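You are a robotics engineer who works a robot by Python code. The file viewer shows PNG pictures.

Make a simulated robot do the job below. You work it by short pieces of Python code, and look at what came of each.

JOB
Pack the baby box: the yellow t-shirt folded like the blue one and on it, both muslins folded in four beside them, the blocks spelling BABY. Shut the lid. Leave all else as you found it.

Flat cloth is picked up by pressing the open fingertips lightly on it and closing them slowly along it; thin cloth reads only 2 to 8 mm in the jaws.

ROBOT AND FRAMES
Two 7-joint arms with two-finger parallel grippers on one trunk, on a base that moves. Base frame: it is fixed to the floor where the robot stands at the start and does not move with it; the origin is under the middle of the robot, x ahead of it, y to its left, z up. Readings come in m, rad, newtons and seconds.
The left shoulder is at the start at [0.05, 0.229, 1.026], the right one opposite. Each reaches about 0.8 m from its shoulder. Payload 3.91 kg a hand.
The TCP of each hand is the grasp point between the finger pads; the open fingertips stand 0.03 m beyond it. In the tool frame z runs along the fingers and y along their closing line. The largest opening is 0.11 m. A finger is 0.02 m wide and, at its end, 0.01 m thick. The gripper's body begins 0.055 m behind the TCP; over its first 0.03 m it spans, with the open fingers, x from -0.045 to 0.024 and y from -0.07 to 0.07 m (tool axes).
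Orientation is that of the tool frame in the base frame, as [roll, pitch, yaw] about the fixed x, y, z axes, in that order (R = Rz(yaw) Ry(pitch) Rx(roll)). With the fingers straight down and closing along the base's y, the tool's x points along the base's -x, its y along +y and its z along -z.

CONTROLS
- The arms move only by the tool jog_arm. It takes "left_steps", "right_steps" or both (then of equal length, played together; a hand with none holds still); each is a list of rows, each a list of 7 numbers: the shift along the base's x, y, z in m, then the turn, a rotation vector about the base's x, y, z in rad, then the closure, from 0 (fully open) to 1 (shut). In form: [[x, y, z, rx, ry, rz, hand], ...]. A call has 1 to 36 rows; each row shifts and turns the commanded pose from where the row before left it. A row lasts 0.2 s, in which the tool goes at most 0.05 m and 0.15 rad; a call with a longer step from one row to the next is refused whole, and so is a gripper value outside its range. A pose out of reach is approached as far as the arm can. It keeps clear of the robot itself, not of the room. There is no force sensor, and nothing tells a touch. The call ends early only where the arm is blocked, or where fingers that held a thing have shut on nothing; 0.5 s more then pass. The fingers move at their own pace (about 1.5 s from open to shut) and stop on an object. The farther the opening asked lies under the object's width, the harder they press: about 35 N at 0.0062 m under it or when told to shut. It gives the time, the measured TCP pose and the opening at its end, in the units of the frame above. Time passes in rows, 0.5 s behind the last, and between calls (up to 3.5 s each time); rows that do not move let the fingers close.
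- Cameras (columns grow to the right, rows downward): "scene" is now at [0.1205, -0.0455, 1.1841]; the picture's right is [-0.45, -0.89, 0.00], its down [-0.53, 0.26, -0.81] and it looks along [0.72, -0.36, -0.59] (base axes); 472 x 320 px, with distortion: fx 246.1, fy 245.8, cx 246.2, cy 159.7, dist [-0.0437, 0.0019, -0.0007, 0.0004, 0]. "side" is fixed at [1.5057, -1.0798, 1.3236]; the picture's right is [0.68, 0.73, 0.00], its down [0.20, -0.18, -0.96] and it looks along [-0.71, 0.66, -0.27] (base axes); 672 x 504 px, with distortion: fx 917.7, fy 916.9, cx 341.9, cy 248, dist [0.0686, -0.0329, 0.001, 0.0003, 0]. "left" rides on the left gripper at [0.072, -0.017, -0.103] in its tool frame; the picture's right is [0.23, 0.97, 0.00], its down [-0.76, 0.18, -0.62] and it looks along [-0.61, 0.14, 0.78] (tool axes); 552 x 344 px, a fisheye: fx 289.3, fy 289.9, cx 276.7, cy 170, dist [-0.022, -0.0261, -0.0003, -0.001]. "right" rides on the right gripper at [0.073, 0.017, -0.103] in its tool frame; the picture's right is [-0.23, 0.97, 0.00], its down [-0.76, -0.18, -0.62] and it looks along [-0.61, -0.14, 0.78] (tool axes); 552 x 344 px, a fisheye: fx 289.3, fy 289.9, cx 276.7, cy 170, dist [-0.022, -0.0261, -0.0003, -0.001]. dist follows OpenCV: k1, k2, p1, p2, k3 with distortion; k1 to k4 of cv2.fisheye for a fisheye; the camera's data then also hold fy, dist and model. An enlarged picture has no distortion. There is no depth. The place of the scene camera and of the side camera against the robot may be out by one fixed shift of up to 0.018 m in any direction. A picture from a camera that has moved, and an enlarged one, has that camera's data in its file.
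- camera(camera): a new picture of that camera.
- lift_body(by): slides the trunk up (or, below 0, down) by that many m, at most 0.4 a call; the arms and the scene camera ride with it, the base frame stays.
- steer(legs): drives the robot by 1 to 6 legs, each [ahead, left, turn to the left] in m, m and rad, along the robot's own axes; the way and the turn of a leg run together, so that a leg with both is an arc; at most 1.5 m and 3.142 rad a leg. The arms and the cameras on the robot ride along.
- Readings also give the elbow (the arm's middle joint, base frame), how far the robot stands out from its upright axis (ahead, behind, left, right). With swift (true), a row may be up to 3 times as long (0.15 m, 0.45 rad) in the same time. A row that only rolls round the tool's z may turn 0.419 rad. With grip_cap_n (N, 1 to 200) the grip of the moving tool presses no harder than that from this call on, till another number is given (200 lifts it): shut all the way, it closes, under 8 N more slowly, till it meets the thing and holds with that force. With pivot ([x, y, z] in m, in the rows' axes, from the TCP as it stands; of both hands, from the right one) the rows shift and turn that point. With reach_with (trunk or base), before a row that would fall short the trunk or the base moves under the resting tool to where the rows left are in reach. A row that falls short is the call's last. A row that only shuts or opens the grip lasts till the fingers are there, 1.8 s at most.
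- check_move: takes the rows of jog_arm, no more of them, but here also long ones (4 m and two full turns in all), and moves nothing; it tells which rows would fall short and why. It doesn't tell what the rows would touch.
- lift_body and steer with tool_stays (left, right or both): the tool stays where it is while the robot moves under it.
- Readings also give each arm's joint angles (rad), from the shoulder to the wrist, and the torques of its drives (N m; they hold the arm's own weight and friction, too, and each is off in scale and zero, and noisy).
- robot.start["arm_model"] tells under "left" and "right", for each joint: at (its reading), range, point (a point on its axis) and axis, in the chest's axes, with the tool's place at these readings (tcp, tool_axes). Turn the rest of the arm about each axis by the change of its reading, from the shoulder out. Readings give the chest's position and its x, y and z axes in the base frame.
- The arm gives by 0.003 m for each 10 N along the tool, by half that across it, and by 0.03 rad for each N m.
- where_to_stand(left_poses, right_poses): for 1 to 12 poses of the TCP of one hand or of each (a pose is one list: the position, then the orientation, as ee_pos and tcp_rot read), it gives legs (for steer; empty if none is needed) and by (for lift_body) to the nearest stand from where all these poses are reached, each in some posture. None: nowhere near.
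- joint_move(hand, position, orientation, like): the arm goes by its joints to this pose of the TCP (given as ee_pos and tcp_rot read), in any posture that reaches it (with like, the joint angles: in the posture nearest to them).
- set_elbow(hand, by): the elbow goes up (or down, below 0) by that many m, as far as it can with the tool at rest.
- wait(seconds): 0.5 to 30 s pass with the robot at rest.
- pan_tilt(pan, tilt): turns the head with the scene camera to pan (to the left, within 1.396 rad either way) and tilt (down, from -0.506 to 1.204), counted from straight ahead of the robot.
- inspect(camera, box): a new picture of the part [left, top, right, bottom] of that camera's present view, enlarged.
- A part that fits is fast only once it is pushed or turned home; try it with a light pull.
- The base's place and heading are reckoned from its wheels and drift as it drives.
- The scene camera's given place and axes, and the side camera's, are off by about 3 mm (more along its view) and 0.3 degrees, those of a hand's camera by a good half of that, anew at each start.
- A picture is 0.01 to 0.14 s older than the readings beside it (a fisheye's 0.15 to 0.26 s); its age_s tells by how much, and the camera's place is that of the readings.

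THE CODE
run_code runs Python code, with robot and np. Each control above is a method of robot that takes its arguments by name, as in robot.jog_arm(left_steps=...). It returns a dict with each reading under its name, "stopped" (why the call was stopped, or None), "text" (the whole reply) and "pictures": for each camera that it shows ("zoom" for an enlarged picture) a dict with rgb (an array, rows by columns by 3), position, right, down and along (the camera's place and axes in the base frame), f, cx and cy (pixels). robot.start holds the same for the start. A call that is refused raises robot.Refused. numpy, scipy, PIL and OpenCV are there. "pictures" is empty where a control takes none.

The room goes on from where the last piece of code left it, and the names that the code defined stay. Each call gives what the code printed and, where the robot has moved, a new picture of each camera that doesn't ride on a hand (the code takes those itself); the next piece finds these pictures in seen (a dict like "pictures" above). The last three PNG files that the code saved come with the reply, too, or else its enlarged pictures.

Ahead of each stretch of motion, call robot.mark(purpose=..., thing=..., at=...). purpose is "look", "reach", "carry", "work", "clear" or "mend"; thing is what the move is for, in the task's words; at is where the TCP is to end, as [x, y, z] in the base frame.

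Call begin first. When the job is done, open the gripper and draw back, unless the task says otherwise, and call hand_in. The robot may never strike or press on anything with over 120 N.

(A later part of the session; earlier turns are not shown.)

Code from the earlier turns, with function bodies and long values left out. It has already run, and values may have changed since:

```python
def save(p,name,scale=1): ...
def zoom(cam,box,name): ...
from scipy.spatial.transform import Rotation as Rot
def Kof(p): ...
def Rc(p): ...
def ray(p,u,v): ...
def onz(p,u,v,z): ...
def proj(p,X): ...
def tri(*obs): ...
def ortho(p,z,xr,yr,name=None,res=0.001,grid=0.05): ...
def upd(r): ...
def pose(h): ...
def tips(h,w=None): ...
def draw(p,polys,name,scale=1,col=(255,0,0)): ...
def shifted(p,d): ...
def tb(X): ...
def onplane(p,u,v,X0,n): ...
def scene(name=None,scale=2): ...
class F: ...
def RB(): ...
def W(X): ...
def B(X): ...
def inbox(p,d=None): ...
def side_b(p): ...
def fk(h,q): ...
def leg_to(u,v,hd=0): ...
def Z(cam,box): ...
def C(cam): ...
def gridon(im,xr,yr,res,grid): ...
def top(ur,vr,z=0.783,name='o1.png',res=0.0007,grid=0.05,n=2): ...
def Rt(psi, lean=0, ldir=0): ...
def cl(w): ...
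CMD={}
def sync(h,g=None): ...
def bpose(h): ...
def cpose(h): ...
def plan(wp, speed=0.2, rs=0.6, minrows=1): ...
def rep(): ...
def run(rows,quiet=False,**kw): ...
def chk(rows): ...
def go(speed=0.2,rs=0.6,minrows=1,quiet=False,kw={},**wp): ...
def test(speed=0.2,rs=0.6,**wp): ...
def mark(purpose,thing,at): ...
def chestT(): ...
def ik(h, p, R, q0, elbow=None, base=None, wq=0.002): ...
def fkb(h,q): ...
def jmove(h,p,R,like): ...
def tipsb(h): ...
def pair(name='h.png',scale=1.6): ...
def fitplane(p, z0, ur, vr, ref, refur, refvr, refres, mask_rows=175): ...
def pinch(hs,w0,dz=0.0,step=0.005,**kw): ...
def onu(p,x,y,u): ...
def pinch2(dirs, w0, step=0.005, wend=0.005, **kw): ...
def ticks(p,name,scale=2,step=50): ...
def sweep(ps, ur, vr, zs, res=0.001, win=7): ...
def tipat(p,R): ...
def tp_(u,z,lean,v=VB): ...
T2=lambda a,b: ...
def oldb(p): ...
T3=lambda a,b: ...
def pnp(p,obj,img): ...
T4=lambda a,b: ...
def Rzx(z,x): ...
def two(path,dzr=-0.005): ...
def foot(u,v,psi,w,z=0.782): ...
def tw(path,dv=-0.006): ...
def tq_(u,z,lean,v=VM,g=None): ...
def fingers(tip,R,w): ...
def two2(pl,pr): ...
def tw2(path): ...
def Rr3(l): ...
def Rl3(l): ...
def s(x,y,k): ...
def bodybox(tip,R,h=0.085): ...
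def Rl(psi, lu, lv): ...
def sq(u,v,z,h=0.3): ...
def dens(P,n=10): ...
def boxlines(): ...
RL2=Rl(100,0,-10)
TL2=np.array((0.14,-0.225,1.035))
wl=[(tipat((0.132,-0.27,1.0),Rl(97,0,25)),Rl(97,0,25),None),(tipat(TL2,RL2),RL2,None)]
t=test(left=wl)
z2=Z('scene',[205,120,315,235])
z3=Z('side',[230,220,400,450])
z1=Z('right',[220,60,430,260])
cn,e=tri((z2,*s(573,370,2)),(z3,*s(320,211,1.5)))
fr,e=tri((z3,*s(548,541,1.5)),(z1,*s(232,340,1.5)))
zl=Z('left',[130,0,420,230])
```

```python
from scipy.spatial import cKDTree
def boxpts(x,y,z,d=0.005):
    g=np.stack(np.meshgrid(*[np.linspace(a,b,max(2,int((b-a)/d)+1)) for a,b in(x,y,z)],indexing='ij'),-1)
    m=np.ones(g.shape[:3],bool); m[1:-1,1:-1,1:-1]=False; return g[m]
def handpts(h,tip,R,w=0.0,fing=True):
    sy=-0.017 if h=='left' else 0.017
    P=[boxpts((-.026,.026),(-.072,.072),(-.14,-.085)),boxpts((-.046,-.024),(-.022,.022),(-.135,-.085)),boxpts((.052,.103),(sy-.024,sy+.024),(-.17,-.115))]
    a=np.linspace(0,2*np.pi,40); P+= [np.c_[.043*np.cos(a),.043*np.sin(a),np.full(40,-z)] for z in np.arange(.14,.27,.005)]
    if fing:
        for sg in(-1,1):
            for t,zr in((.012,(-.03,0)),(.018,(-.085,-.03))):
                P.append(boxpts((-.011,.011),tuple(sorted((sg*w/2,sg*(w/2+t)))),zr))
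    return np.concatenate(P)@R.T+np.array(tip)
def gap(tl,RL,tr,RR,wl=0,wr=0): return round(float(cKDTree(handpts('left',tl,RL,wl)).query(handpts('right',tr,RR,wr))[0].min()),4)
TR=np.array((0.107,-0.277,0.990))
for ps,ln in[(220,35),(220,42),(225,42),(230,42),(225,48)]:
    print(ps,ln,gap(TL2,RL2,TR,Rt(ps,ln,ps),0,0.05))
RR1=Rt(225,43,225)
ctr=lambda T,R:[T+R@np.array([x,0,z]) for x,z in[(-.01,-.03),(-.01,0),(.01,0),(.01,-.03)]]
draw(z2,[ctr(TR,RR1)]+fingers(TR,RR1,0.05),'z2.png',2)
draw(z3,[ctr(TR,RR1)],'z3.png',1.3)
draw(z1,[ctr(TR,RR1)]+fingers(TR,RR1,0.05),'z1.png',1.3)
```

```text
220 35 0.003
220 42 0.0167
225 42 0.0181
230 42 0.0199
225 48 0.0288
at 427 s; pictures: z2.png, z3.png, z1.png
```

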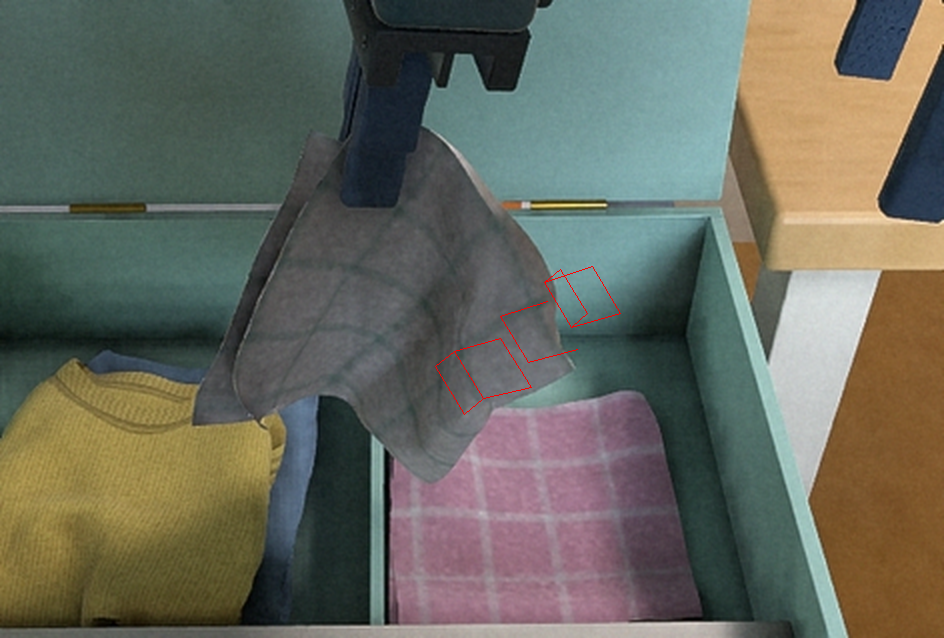

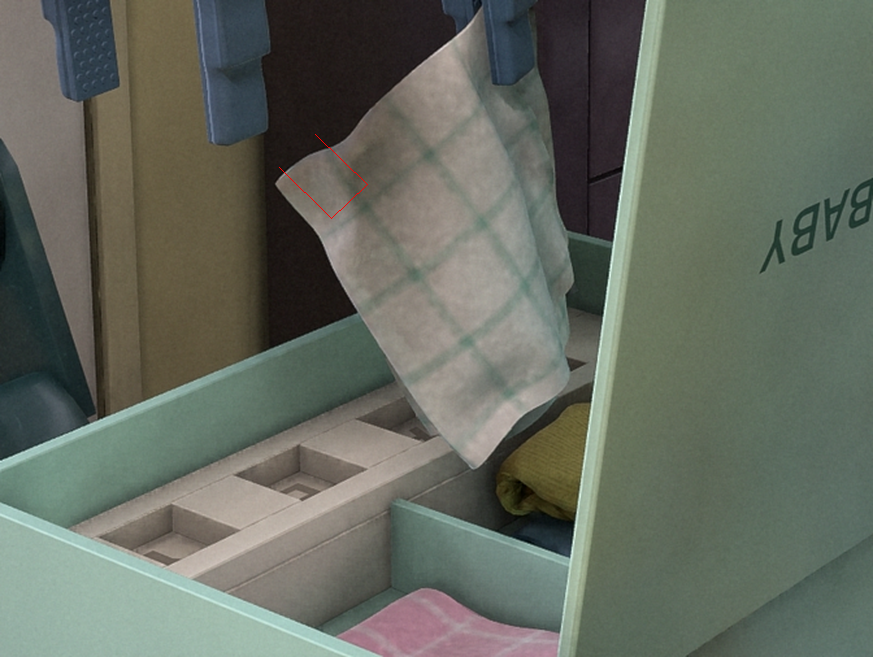

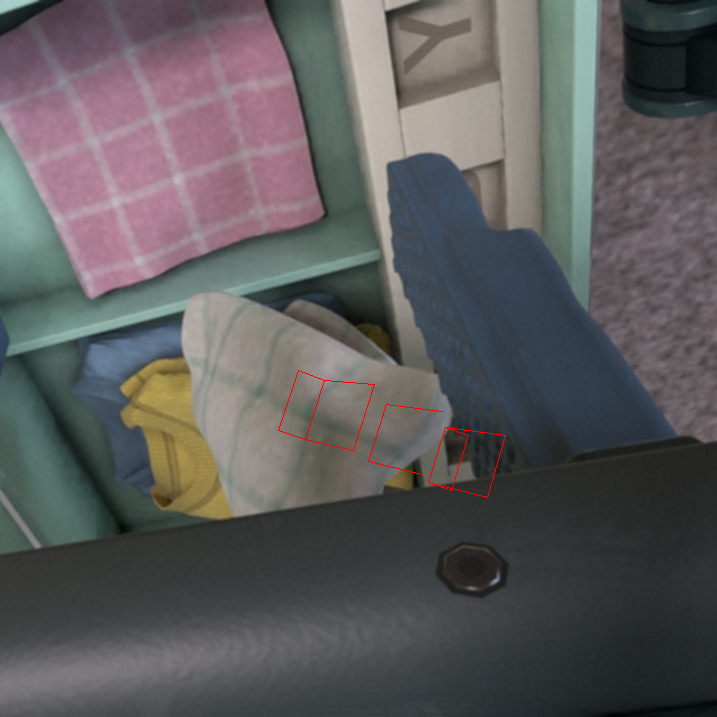

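```python
RR1=Rt(228,45,228); TR=np.array((0.107,-0.277,0.990))+RR1@np.array([-0.003,0,0.001])
pre=TR-0.06*RR1[:,2]
wr=[(tipat((0.095,-0.365,1.05),Rt(240,30,232)),Rt(240,30,232),cl(0.06)),(tipat(pre,RR1),RR1,None)]
print(gap(TL2,RL2,TR,RR1,0,0.06),gap(TL2,RL2,pre,RR1,0,0.06),gap(TL2,RL2,(0.095,-0.365,1.05),Rt(240,30,232),0,0.06))
t=test(right=wr+[(tipat(TR,RR1),RR1,None)])
mark('mend','white muslin: right hand takes the other end of its fold',tipat(TR,RR1))
if 'every row' in t: go(right=wr,speed=0.1)
z1=Z('right',[170,30,400,230]); draw(z1,[ctr(TR,RR1)]+fingers(TR,RR1,0.06),'z1.png',1.5)
z3=Z('side',[180,150,400,420]); draw(z3,[ctr(TR,RR1)],'z3.png',1.4)
```

```text
0.0216 0.0424 0.0682
10 rows: every row is in reach
left at [ 0.1405 -0.2297  1.0646] err mm [0.5 0.6 0.1] rot 0.004 w 0.0029 elbow [-0.021 -0.022  1.336] q [ 2.04  0.   -2.13  1.27  2.12 -1.4  -0.34] tq [13.01, 1.75, 4.66, -5.09, -0.2, -0.09, -0.2]
right at [ 0.0661 -0.3218  1.0548] err mm [-0.3  0.4 -0.3] rot 0.002 w 0.0603 elbow [-0.124 -0.698  1.125] q [ 1.12  0.92 -1.13  2.3   1.05 -1.09  0.5 ] tq [10.07, 2.96, 5.19, 2.12, -0.21, 0.62, 0.09]
at 429 s; pictures: scene, side, z1.png, z3.png
```

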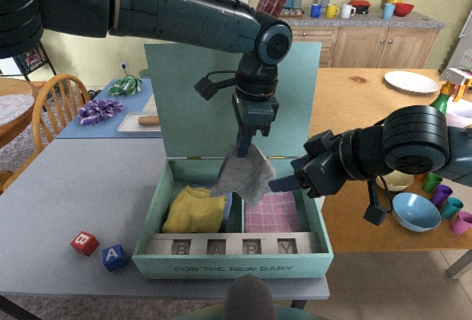

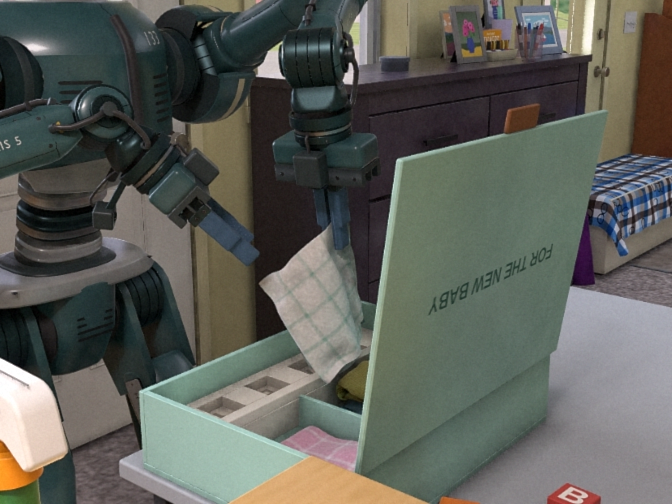

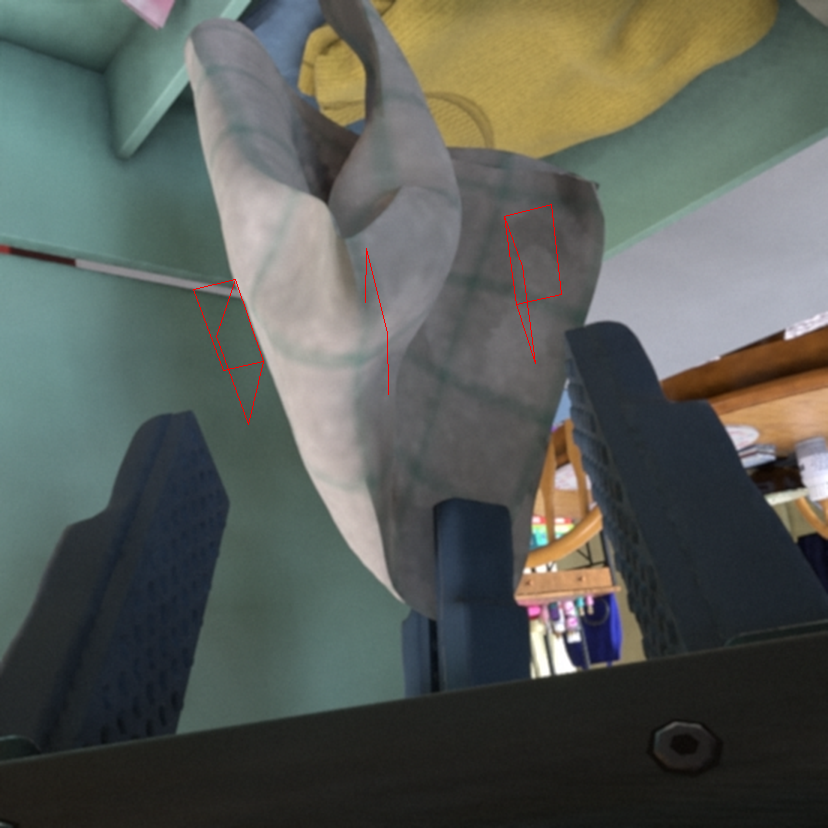

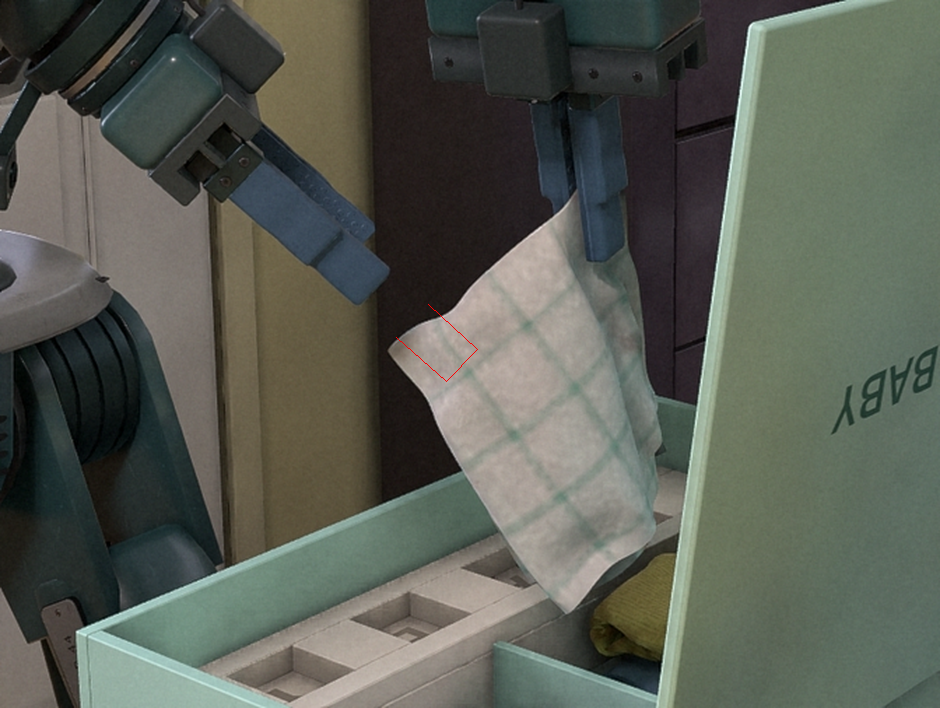

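```python
TR=TR+RR1@np.array([0,-0.005,0])
go(right=[(tipat(TR-0.035*RR1[:,2],RR1),RR1,cl(0.068)),(tipat(TR,RR1),RR1,None)],speed=0.06)
go(right=[(None,None,1.0)],minrows=7)
robot.wait(seconds=0.5)
z1=Z('right',[150,0,400,230]); save(z1,'z1.png',1.4)
z3=Z('side',[180,150,400,420]); save(z3,'z3.png',1.4)
z2=Z('scene',[205,120,315,235]); save(z2,'z2.png',2)
```

```text
left at [ 0.1405 -0.2297  1.0646] err mm [0.5 0.6 0.1] rot 0.004 w 0.0029 elbow [-0.021 -0.022  1.336] q [ 2.04  0.   -2.13  1.27  2.12 -1.4  -0.34] tq [12.67, 2.54, 4.99, -4.29, -0.24, -0.2, -0.22]
right at [ 0.0978 -0.2944  1.0119] err mm [-0.6 -0.4 -0.7] rot 0.005 w 0.0663 elbow [-0.103 -0.669  1.098] q [ 1.05  0.78 -1.2   2.14  0.93 -1.04  0.47] tq [12.45, 1.51, 5.24, 2.89, -0.1, 0.61, 0.07]
left at [ 0.1405 -0.2297  1.0646] err mm [0.5 0.5 0.1] rot 0.004 w 0.0029 elbow [-0.021 -0.022  1.336] q [ 2.04  0.   -2.13  1.27  2.12 -1.4  -0.34] tq [12.37, 1.94, 4.88, -4.98, -0.23, -0.19, -0.22]
right at [ 0.098  -0.2944  1.012 ] err mm [-0.4 -0.4 -0.6] rot 0.004 w 0.003 elbow [-0.103 -0.669  1.098] q [ 1.05  0.78 -1.2   2.14  0.93 -1.04  0.47] tq [11.92, 2.22, 5.27, 2.66, -0.16, 0.58, 0.08]
at 434 s; pictures: scene, side, z1.png, z3.png, z2.png
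```

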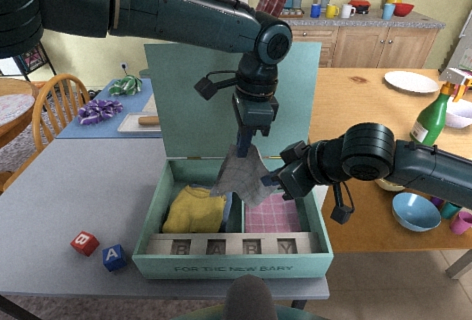

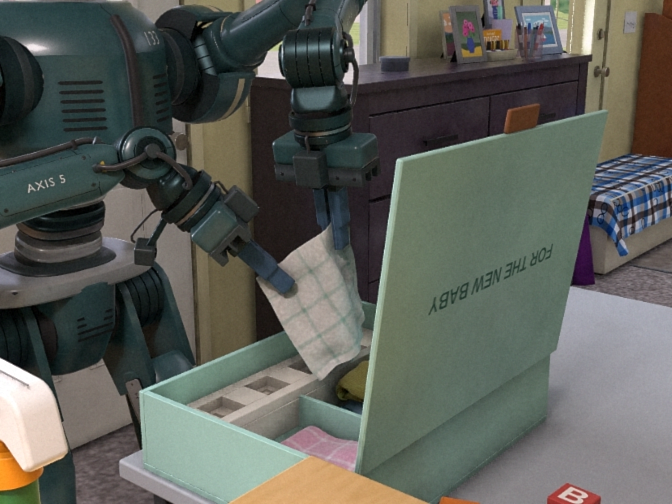

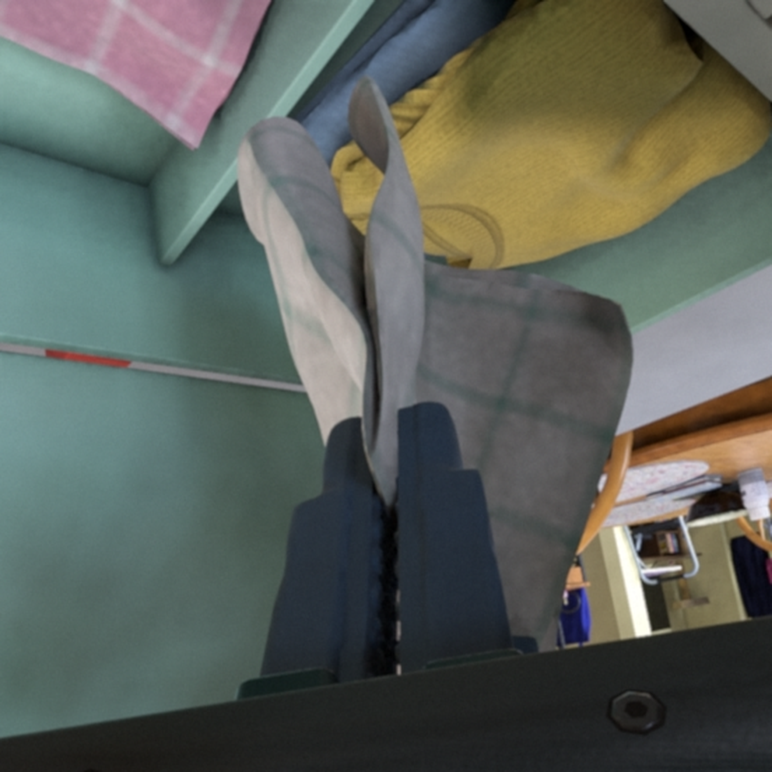

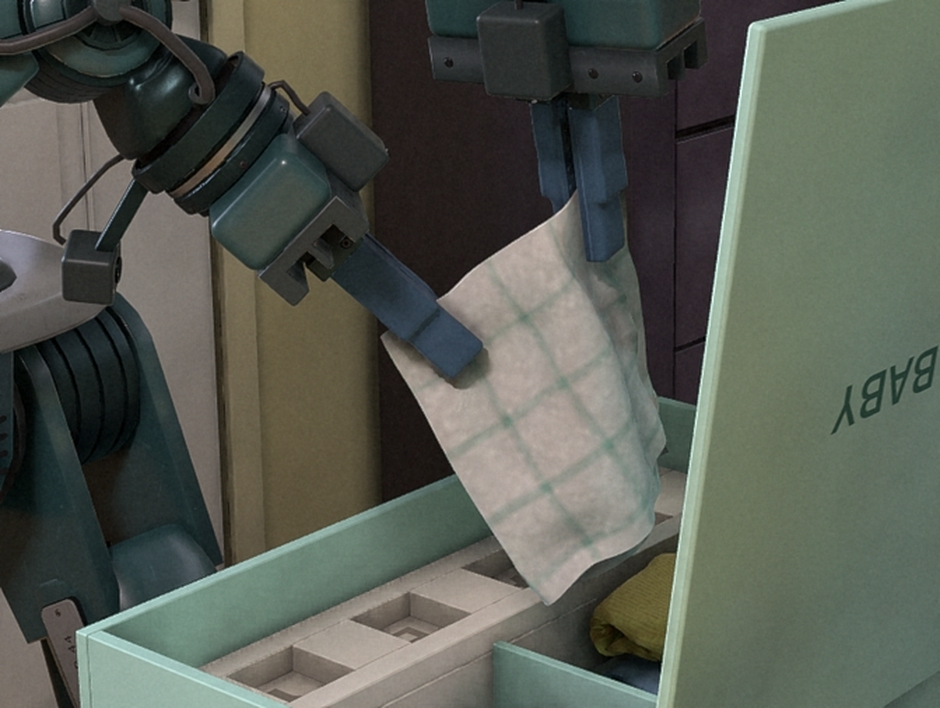

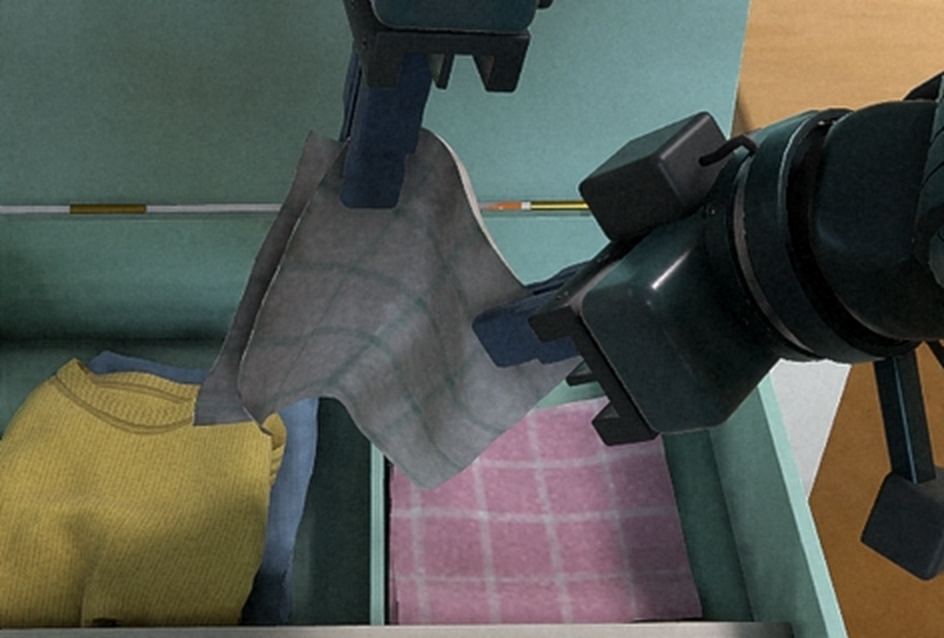

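```python
def simgap(wl,wr,**k):
    rows=plan(dict(left=wl,right=wr),**k); out=[]
    S={h:[CMD[h][0].copy(),CMD[h][1].copy()] for h in rows}
    for i in range(len(rows['left'])):
        T={}
        for h in rows:
            S[h][0]=S[h][0]+rows[h][i,:3]; S[h][1]=Rot.from_rotvec(rows[h][i,3:6]).as_matrix()@S[h][1]
            R=RB().T@S[h][1]; T[h]=(B(S[h][0])+0.03*R[:,2],R)
        out.append((gap(*T['left'],*T['right']),round(float(np.linalg.norm(S['left'][0]-S['right'][0])),3)))
    return out
wl=[((0.155,-0.245,1.05),Rl(97,0,8),None),((0.175,-0.263,1.03),Rl(90,-5,13),None)]
wr=[((0.135,-0.338,1.025),Rt(250,25,245),None),((0.175,-0.363,1.03),Rl(270,-5,-8),None)]
print(simgap(wl,wr,speed=0.08,rs=0.5))
t=test(left=wl,right=wr,speed=0.08,rs=0.5)
mark('mend','white muslin: level its fold between both hands',(0.175,-0.363,1.03))
if 'every row' in t:
    go(left=wl,right=wr,speed=0.08,rs=0.5); robot.wait(seconds=0.5)
z1=Z('right',[150,0,400,230]); save(z1,'z1.png',1.4)
z3=Z('side',[200,200,420,470]); save(z3,'z3.png',1.4)
z2=Z('scene',[225,120,335,235]); save(z2,'z2.png',2)
```

```text
[(0.0269, 0.093), (0.0324, 0.094), (0.0361, 0.096), (0.0361, 0.097), (0.0365, 0.098), (0.0351, 0.099), (0.0332, 0.1), (0.0317, 0.1), (0.0307, 0.1), (0.0298, 0.1)]
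10 rows: every row is in reach
left at [ 0.1753 -0.2632  1.0295] err mm [ 0.3 -0.2 -0.5] rot 0.006 w 0.0029 elbow [-0.005  0.02   1.292] q [ 1.88  0.14 -2.03  1.3   2.04 -1.03 -0.57] tq [12.76, 2.22, 5.21, -3.91, -0.5, -0.23, -0.16]
right at [ 0.1745 -0.3629  1.0292] err mm [-0.5  0.1 -0.8] rot 0.006 w 0.003 elbow [-0.038 -0.613  1.176] q [ 1.44  0.56 -1.35  1.51  1.47 -1.56 -0.66] tq [16.87, 1.71, 5.23, 0.91, -0.43, -0.41, 0.03]
at 439 s; pictures: scene, side, z1.png, z3.png, z2.png
```

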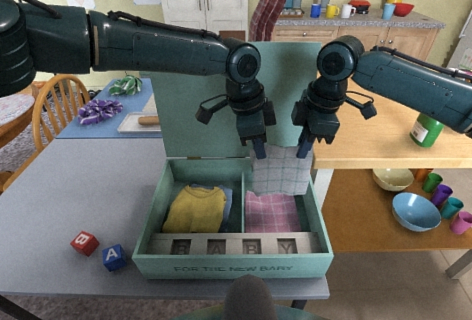

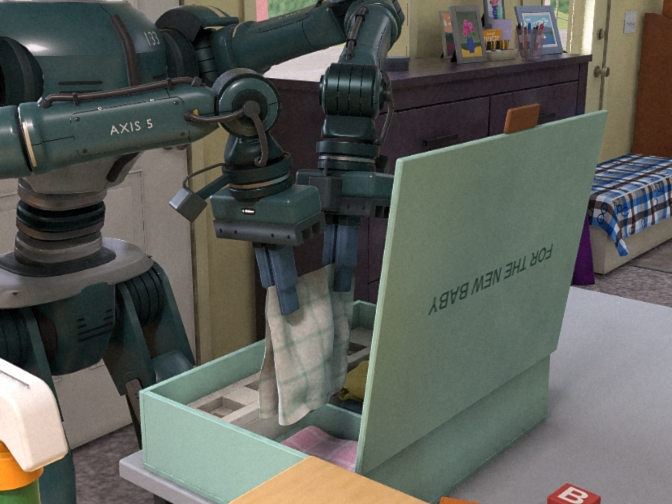

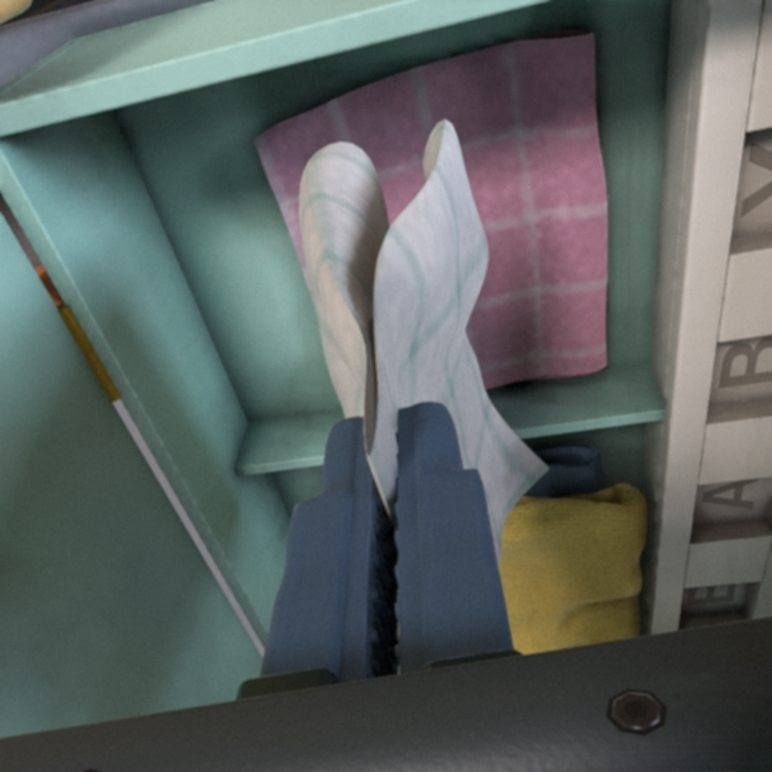

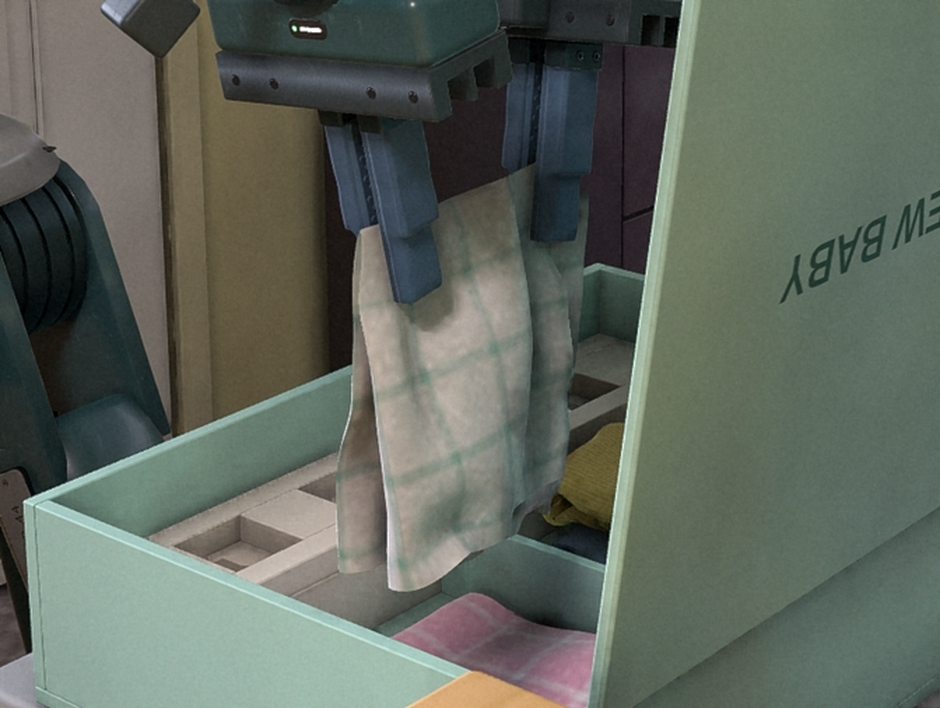

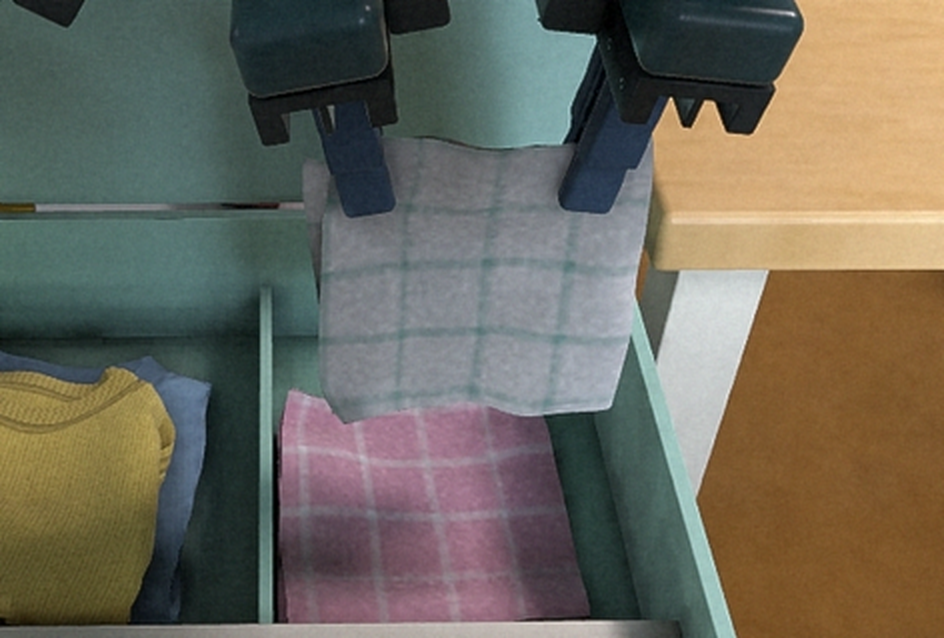

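```python
print('bottom pair right',tri((z2,*s(612,407,2)),(z3,*s(340,573,1.4)),(z1,*s(445,122,1.4))))
print('top pair right',tri((z3,*s(392,590,1.4)),(z1,*s(340,143,1.4))))
print('curled corner',tri((z2,*s(346,422,2)),(z1,*s(549,468,1.4))))
OBST={'front':((0,.008),(-.41,0),(.78,.88)),'back':((.299,.307),(-.41,0),(.78,.88)),'lw':((0,.307),(-.008,0),(.78,.88)),'rw':((0,.307),(-.41,-.402),(.78,.88)),
      'rail':((.008,.082),(-.402,-.008),(.78,.852)),'div':((.08,.3),(-.228,-.22),(.78,.827)),'island':((.277,1.2),(-1.3,-.423),(.85,.90)),'table':((-.04,.544),(-.411,.542),(.75,.78))}
def envgap(P,lid=True,skip=()):
    out={}
    for k,b in OBST.items():
        if k in skip: continue
        b=np.array(b); d=np.maximum(np.maximum(b[:,0]-P,P-b[:,1]),0); out[k]=np.linalg.norm(d,axis=1).min()
    if lid:
        a=np.arctan2(0.045,0.305); Q=(P-[0.305,0,0.885])@np.array([[np.cos(a),0,np.sin(a)],[0,1,0],[-np.sin(a),0,np.cos(a)]])
        b=np.array(((0,.012),(-.41,0),(0,.31))); d=np.maximum(np.maximum(b[:,0]-Q,Q-b[:,1]),0); out['lid']=np.linalg.norm(d,axis=1).min()
    k=min(out,key=out.get); return k,round(float(out[k]),4)
def two(u,z,lu,g=None,vl=-0.2665,vr=-0.3575):
    a,b=Rl(90,lu,13),Rl(270,lu,-5); return (tipat((u,vl,z),a),a,g),(tipat((u,vr,z),b),b,g)
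path=[(0.245,0.975,-22),(0.28,0.935,-30),(0.272,0.917,-30),(0.245,0.902,-28),(0.21,0.875,-25),(0.175,0.84,-22),(0.145,0.815,-20)]
for u,z,lu in path:
    l,r_=two(u,z,lu); tl=l[0]+.03*l[1][:,2]; tr=r_[0]+.03*r_[1][:,2]
    print(u,z,envgap(handpts('left',tl,l[1])),envgap(handpts('right',tr,r_[1])),gap(tl,l[1],tr,r_[1]),round(np.linalg.norm(l[0]-r_[0]),4))
print(test(left=[two(*p)[0] for p in path],right=[two(*p)[1] for p in path],speed=0.08))
```

```text
bottom pair right (array([ 0.163 , -0.3832,  0.8854]), [0.0014, 0.0029, 0.0042])
top pair right (array([ 0.1937, -0.3864,  0.8888]), [0.0032, 0.0032])
curled corner (array([ 0.142 , -0.2617,  0.8987]), [0.0025, 0.0025])
0.245 0.975 ('lid', 0.0493) ('lid', 0.0521) 0.0273 0.1004
0.28 0.935 ('lid', 0.0211) ('lid', 0.022) 0.0273 0.1004
0.272 0.917 ('lid', 0.0264) ('lid', 0.0273) 0.0273 0.1004
0.245 0.902 ('back', 0.0493) ('rw', 0.037) 0.0273 0.1004
0.21 0.875 ('div', 0.0493) ('rw', 0.0323) 0.0273 0.1004
0.175 0.84 ('div', 0.0285) ('rw', 0.0146) 0.0273 0.1004
0.145 0.815 ('rail', 0.0107) ('rw', 0.0101) 0.0273 0.1004
19 rows: every row is in reach
every row is in reach
at 439 s; pictures: scene, side
```

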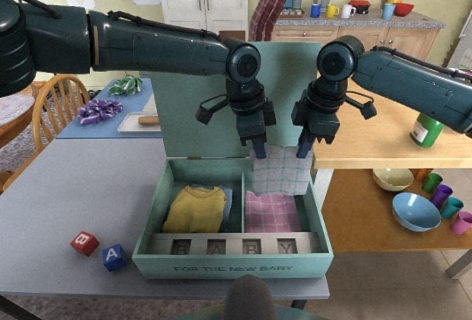

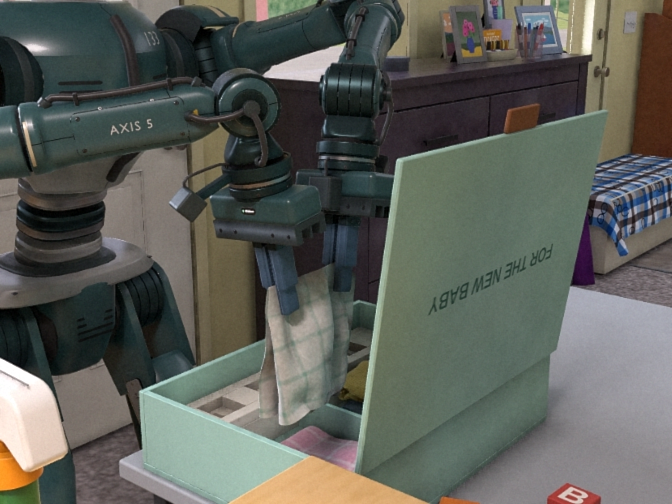

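```python
mark('carry','white muslin into the right compartment',two(0.145,0.815,-20)[1][0])
path=[(0.235,0.97,-17),(0.27,0.915,-25)]
go(left=[two(*p)[0] for p in path],right=[two(*p)[1] for p in path],speed=0.08)
z1=Z('right',[130,0,400,230]); save(z1,'z1.png',1.4)
zl=Z('left',[150,0,420,230]); save(zl,'zl.png',1.4)
z2=Z('scene',[235,140,325,245]); save(z2,'z2.png',2)
```

```text
left at [ 0.2576 -0.2597  0.941 ] err mm [-0.1  0.1 -0.5] rot 0.006 w 0.0029 elbow [ 0.007 -0.006  1.237] q [ 1.71  0.05 -2.18  1.14  1.66 -0.68 -0.46] tq [14.62, 1.27, 4.17, -3.78, -0.52, -0.09, -0.17]
right at [ 0.2567 -0.3596  0.9413] err mm [-0.6  0.5 -0.8] rot 0.006 w 0.0029 elbow [-0.034 -0.59   1.133] q [ 1.31  0.48 -1.45  1.36  1.05 -1.18 -0.66] tq [16.39, 2.51, 5.12, 1.72, -0.62, -0.13, 0.05]
at 442 s; pictures: scene, side, z1.png, zl.png, z2.png
```

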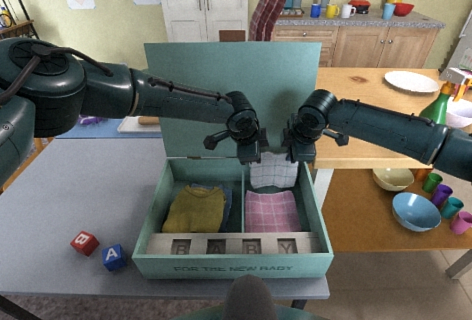

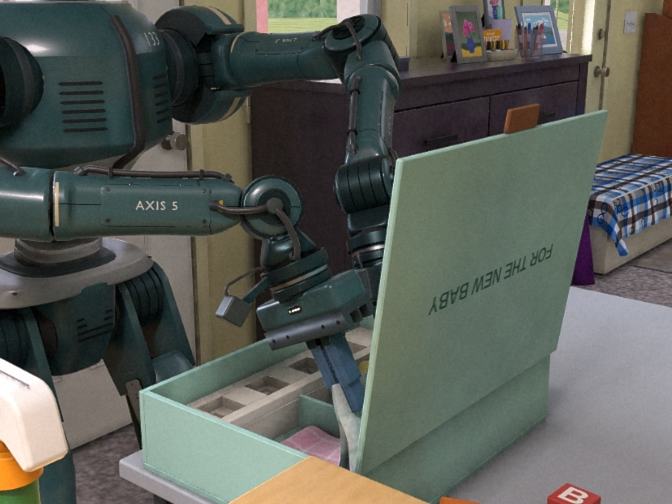

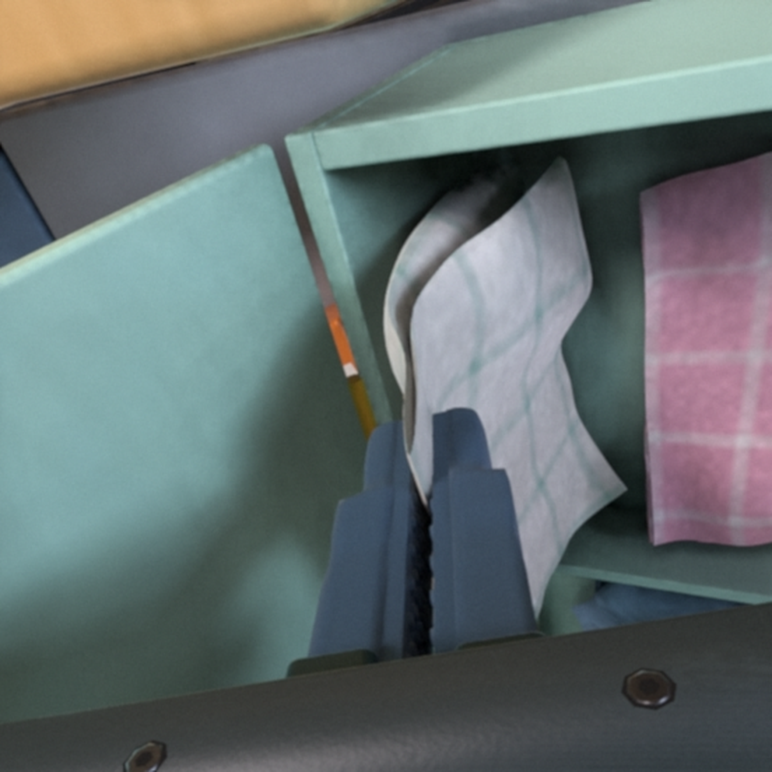

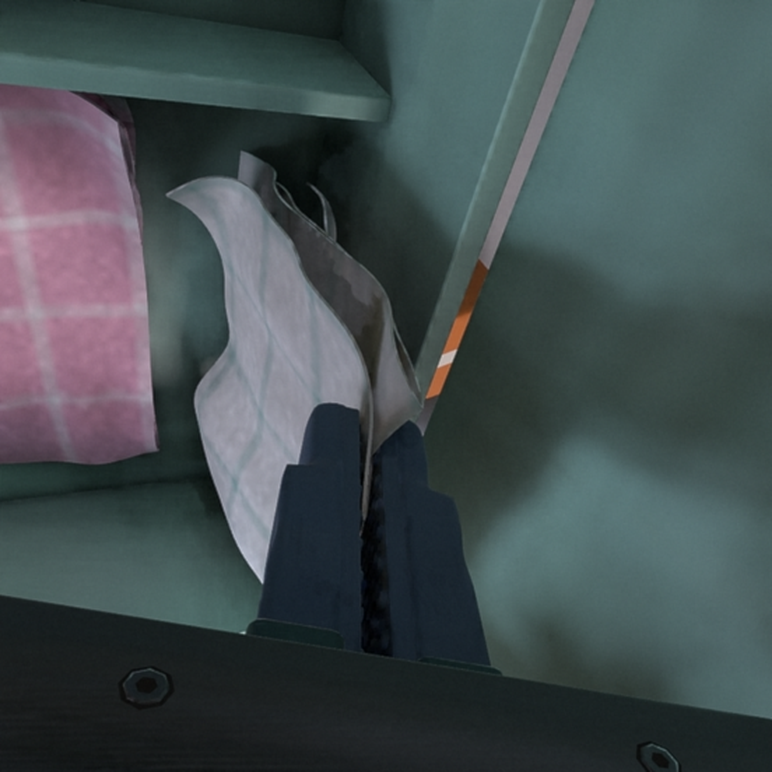

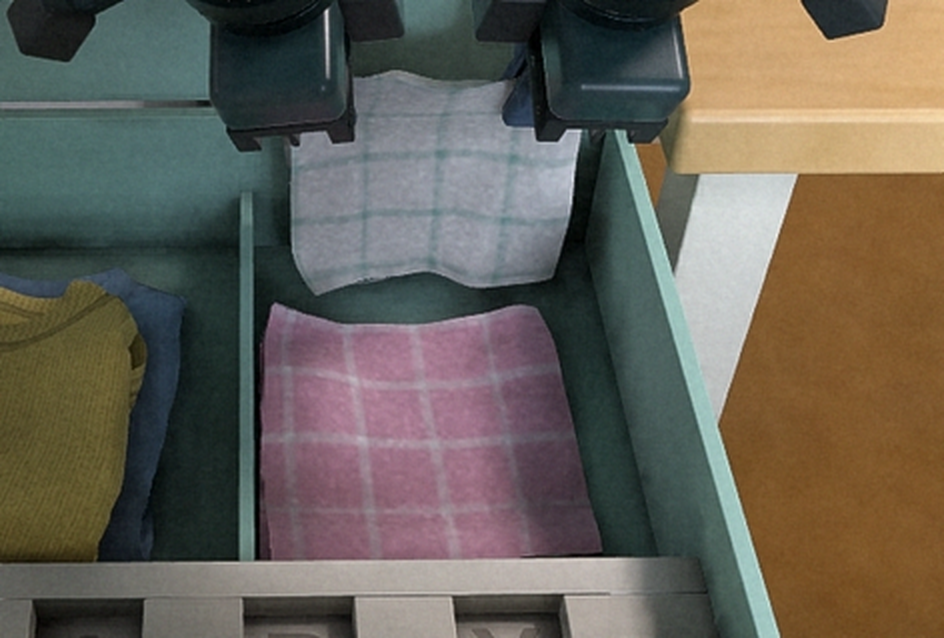

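```python
path=[(0.266,0.900,-25),(0.236,0.889,-25),(0.20,0.872,-24),(0.165,0.845,-22)]
go(left=[two(*p)[0] for p in path],right=[two(*p)[1] for p in path],speed=0.06)
z1=Z('right',[130,0,400,230]); save(z1,'z1.png',1.4)
zl=Z('left',[150,0,420,230]); save(zl,'zl.png',1.4)
z2=Z('scene',[235,160,325,255]); save(z2,'z2.png',2)
```

```text
left at [ 0.1546 -0.2596  0.8714] err mm [ 0.6  0.2 -0.7] rot 0.010 w 0.0029 elbow [0.007 0.019 1.214] q [ 1.64  0.13 -2.2   1.52  1.19 -0.68  0.06] tq [12.5, 1.14, 5.09, -2.9, -0.24, -0.39, -0.23]
right at [ 0.1531 -0.36    0.8717] err mm [-0.7  0.1 -1. ] rot 0.005 w 0.0029 elbow [-0.069 -0.631  1.1  ] q [ 1.16  0.64 -1.53  1.73  0.88 -1.17 -0.4 ] tq [13.67, 3.15, 5.04, 1.75, -0.45, -0.45, -0.04]
at 444 s; pictures: scene, side, z1.png, zl.png, z2.png
```

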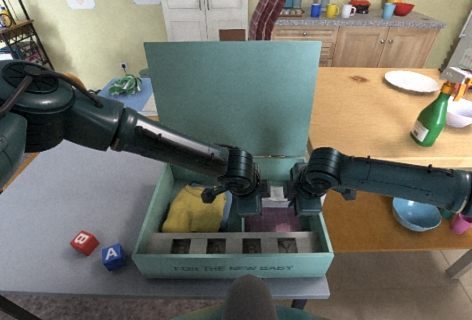

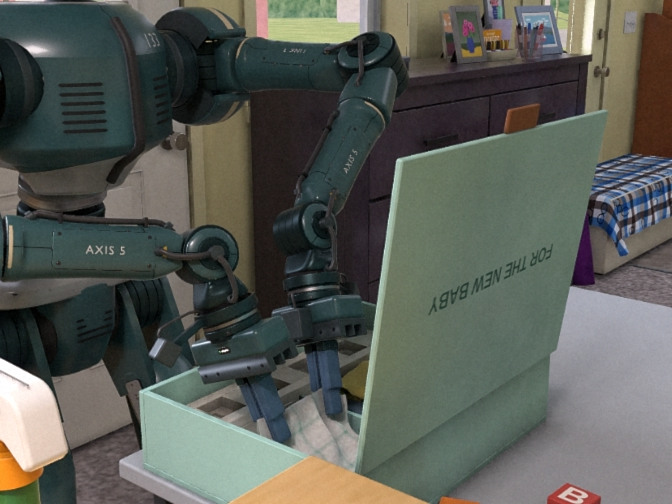

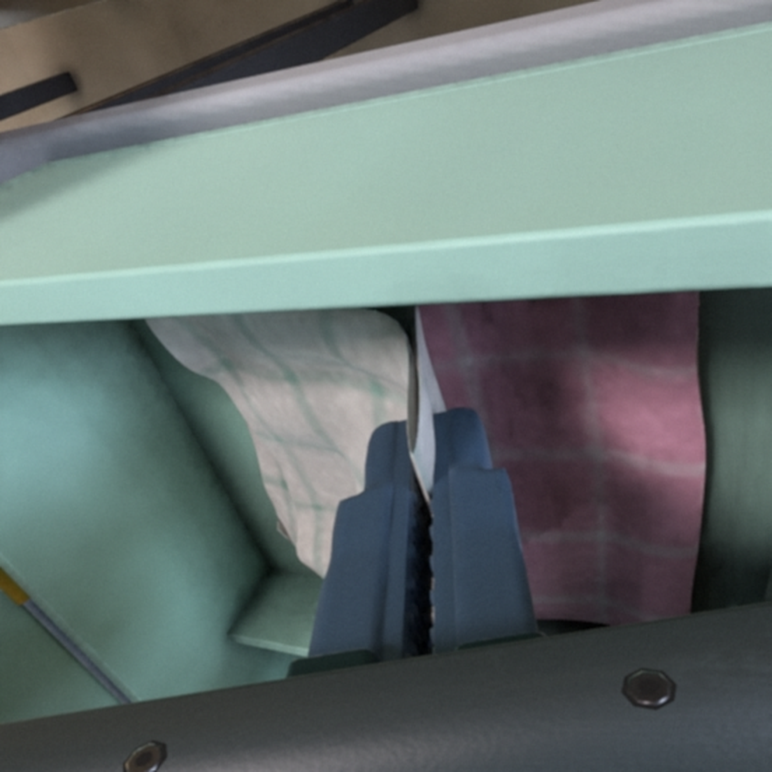

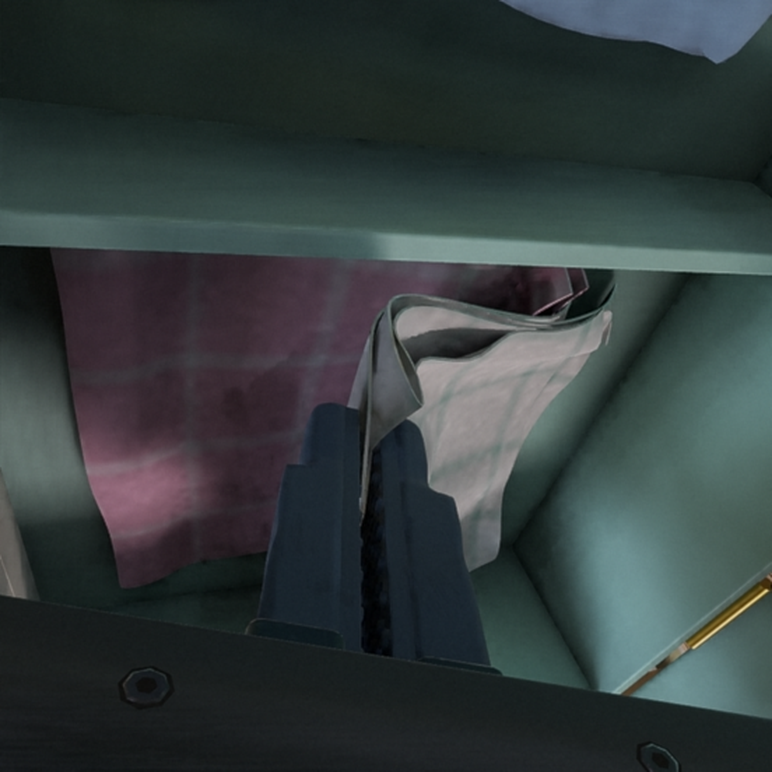

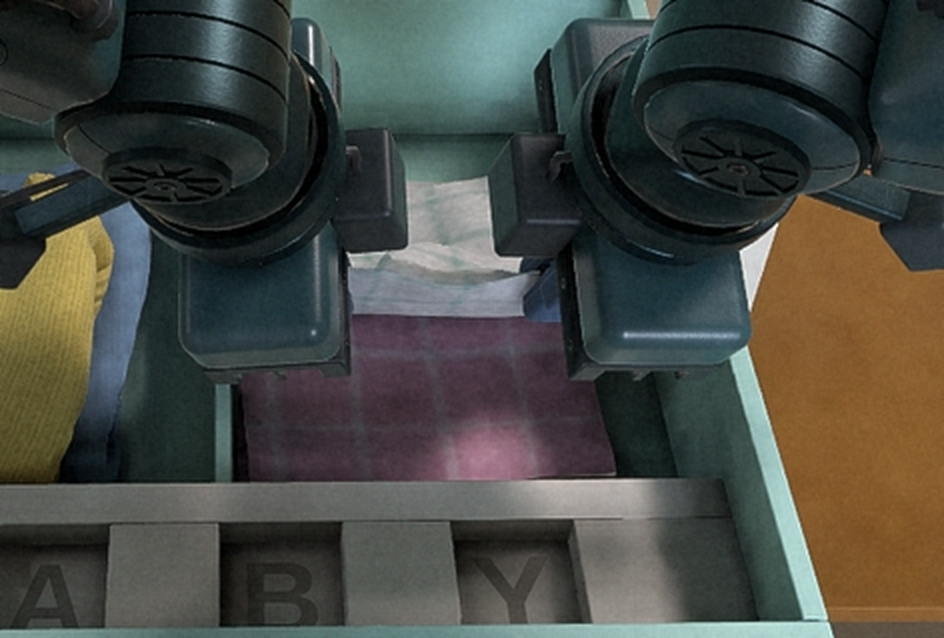

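```python
path=[(0.152,0.826,-21),(0.146,0.815,-20)]
go(left=[two(*p)[0] for p in path],right=[two(*p)[1] for p in path],speed=0.05,quiet=True)
mark('clear','white muslin',two(0.125,0.90,-15)[1][0])
go(left=[(None,None,cl(0.028))],right=[(None,None,cl(0.028))],minrows=4,quiet=True)
l1,r1=two(0.132,0.855,-20); l2,r2=two(0.12,0.905,-15,vl=-0.255,vr=-0.365)
go(left=[l1,l2],right=[r1,r2],speed=[0.06,0.1])
z1=Z('right',[130,0,400,230]); save(z1,'z1.png',1.4)
zl=Z('left',[150,0,420,230]); save(zl,'zl.png',1.4)
z3=Z('side',[220,380,380,490]); save(z3,'z3.png',1.2)
```

```text
left at [ 0.1124 -0.2472  0.9325] err mm [-0.   1.  -0.7] rot 0.005 w 0.0278 elbow [0.    0.059 1.244] q [ 1.72  0.26 -2.06  1.71  1.37 -0.85 -0.03] tq [11.42, -0.25, 6.98, -2.82, -0.32, 0.23, -0.15]
right at [ 0.1117 -0.3684  0.9336] err mm [-0.6 -0.8 -0.3] rot 0.004 w 0.0279 elbow [-0.074 -0.652  1.133] q [ 1.24  0.72 -1.48  1.9   1.09 -1.35 -0.39] tq [13.26, 0.99, 5.57, 2.44, -0.25, 0.01, 0.08]
at 449 s; pictures: scene, side, z1.png, zl.png, z3.png
```

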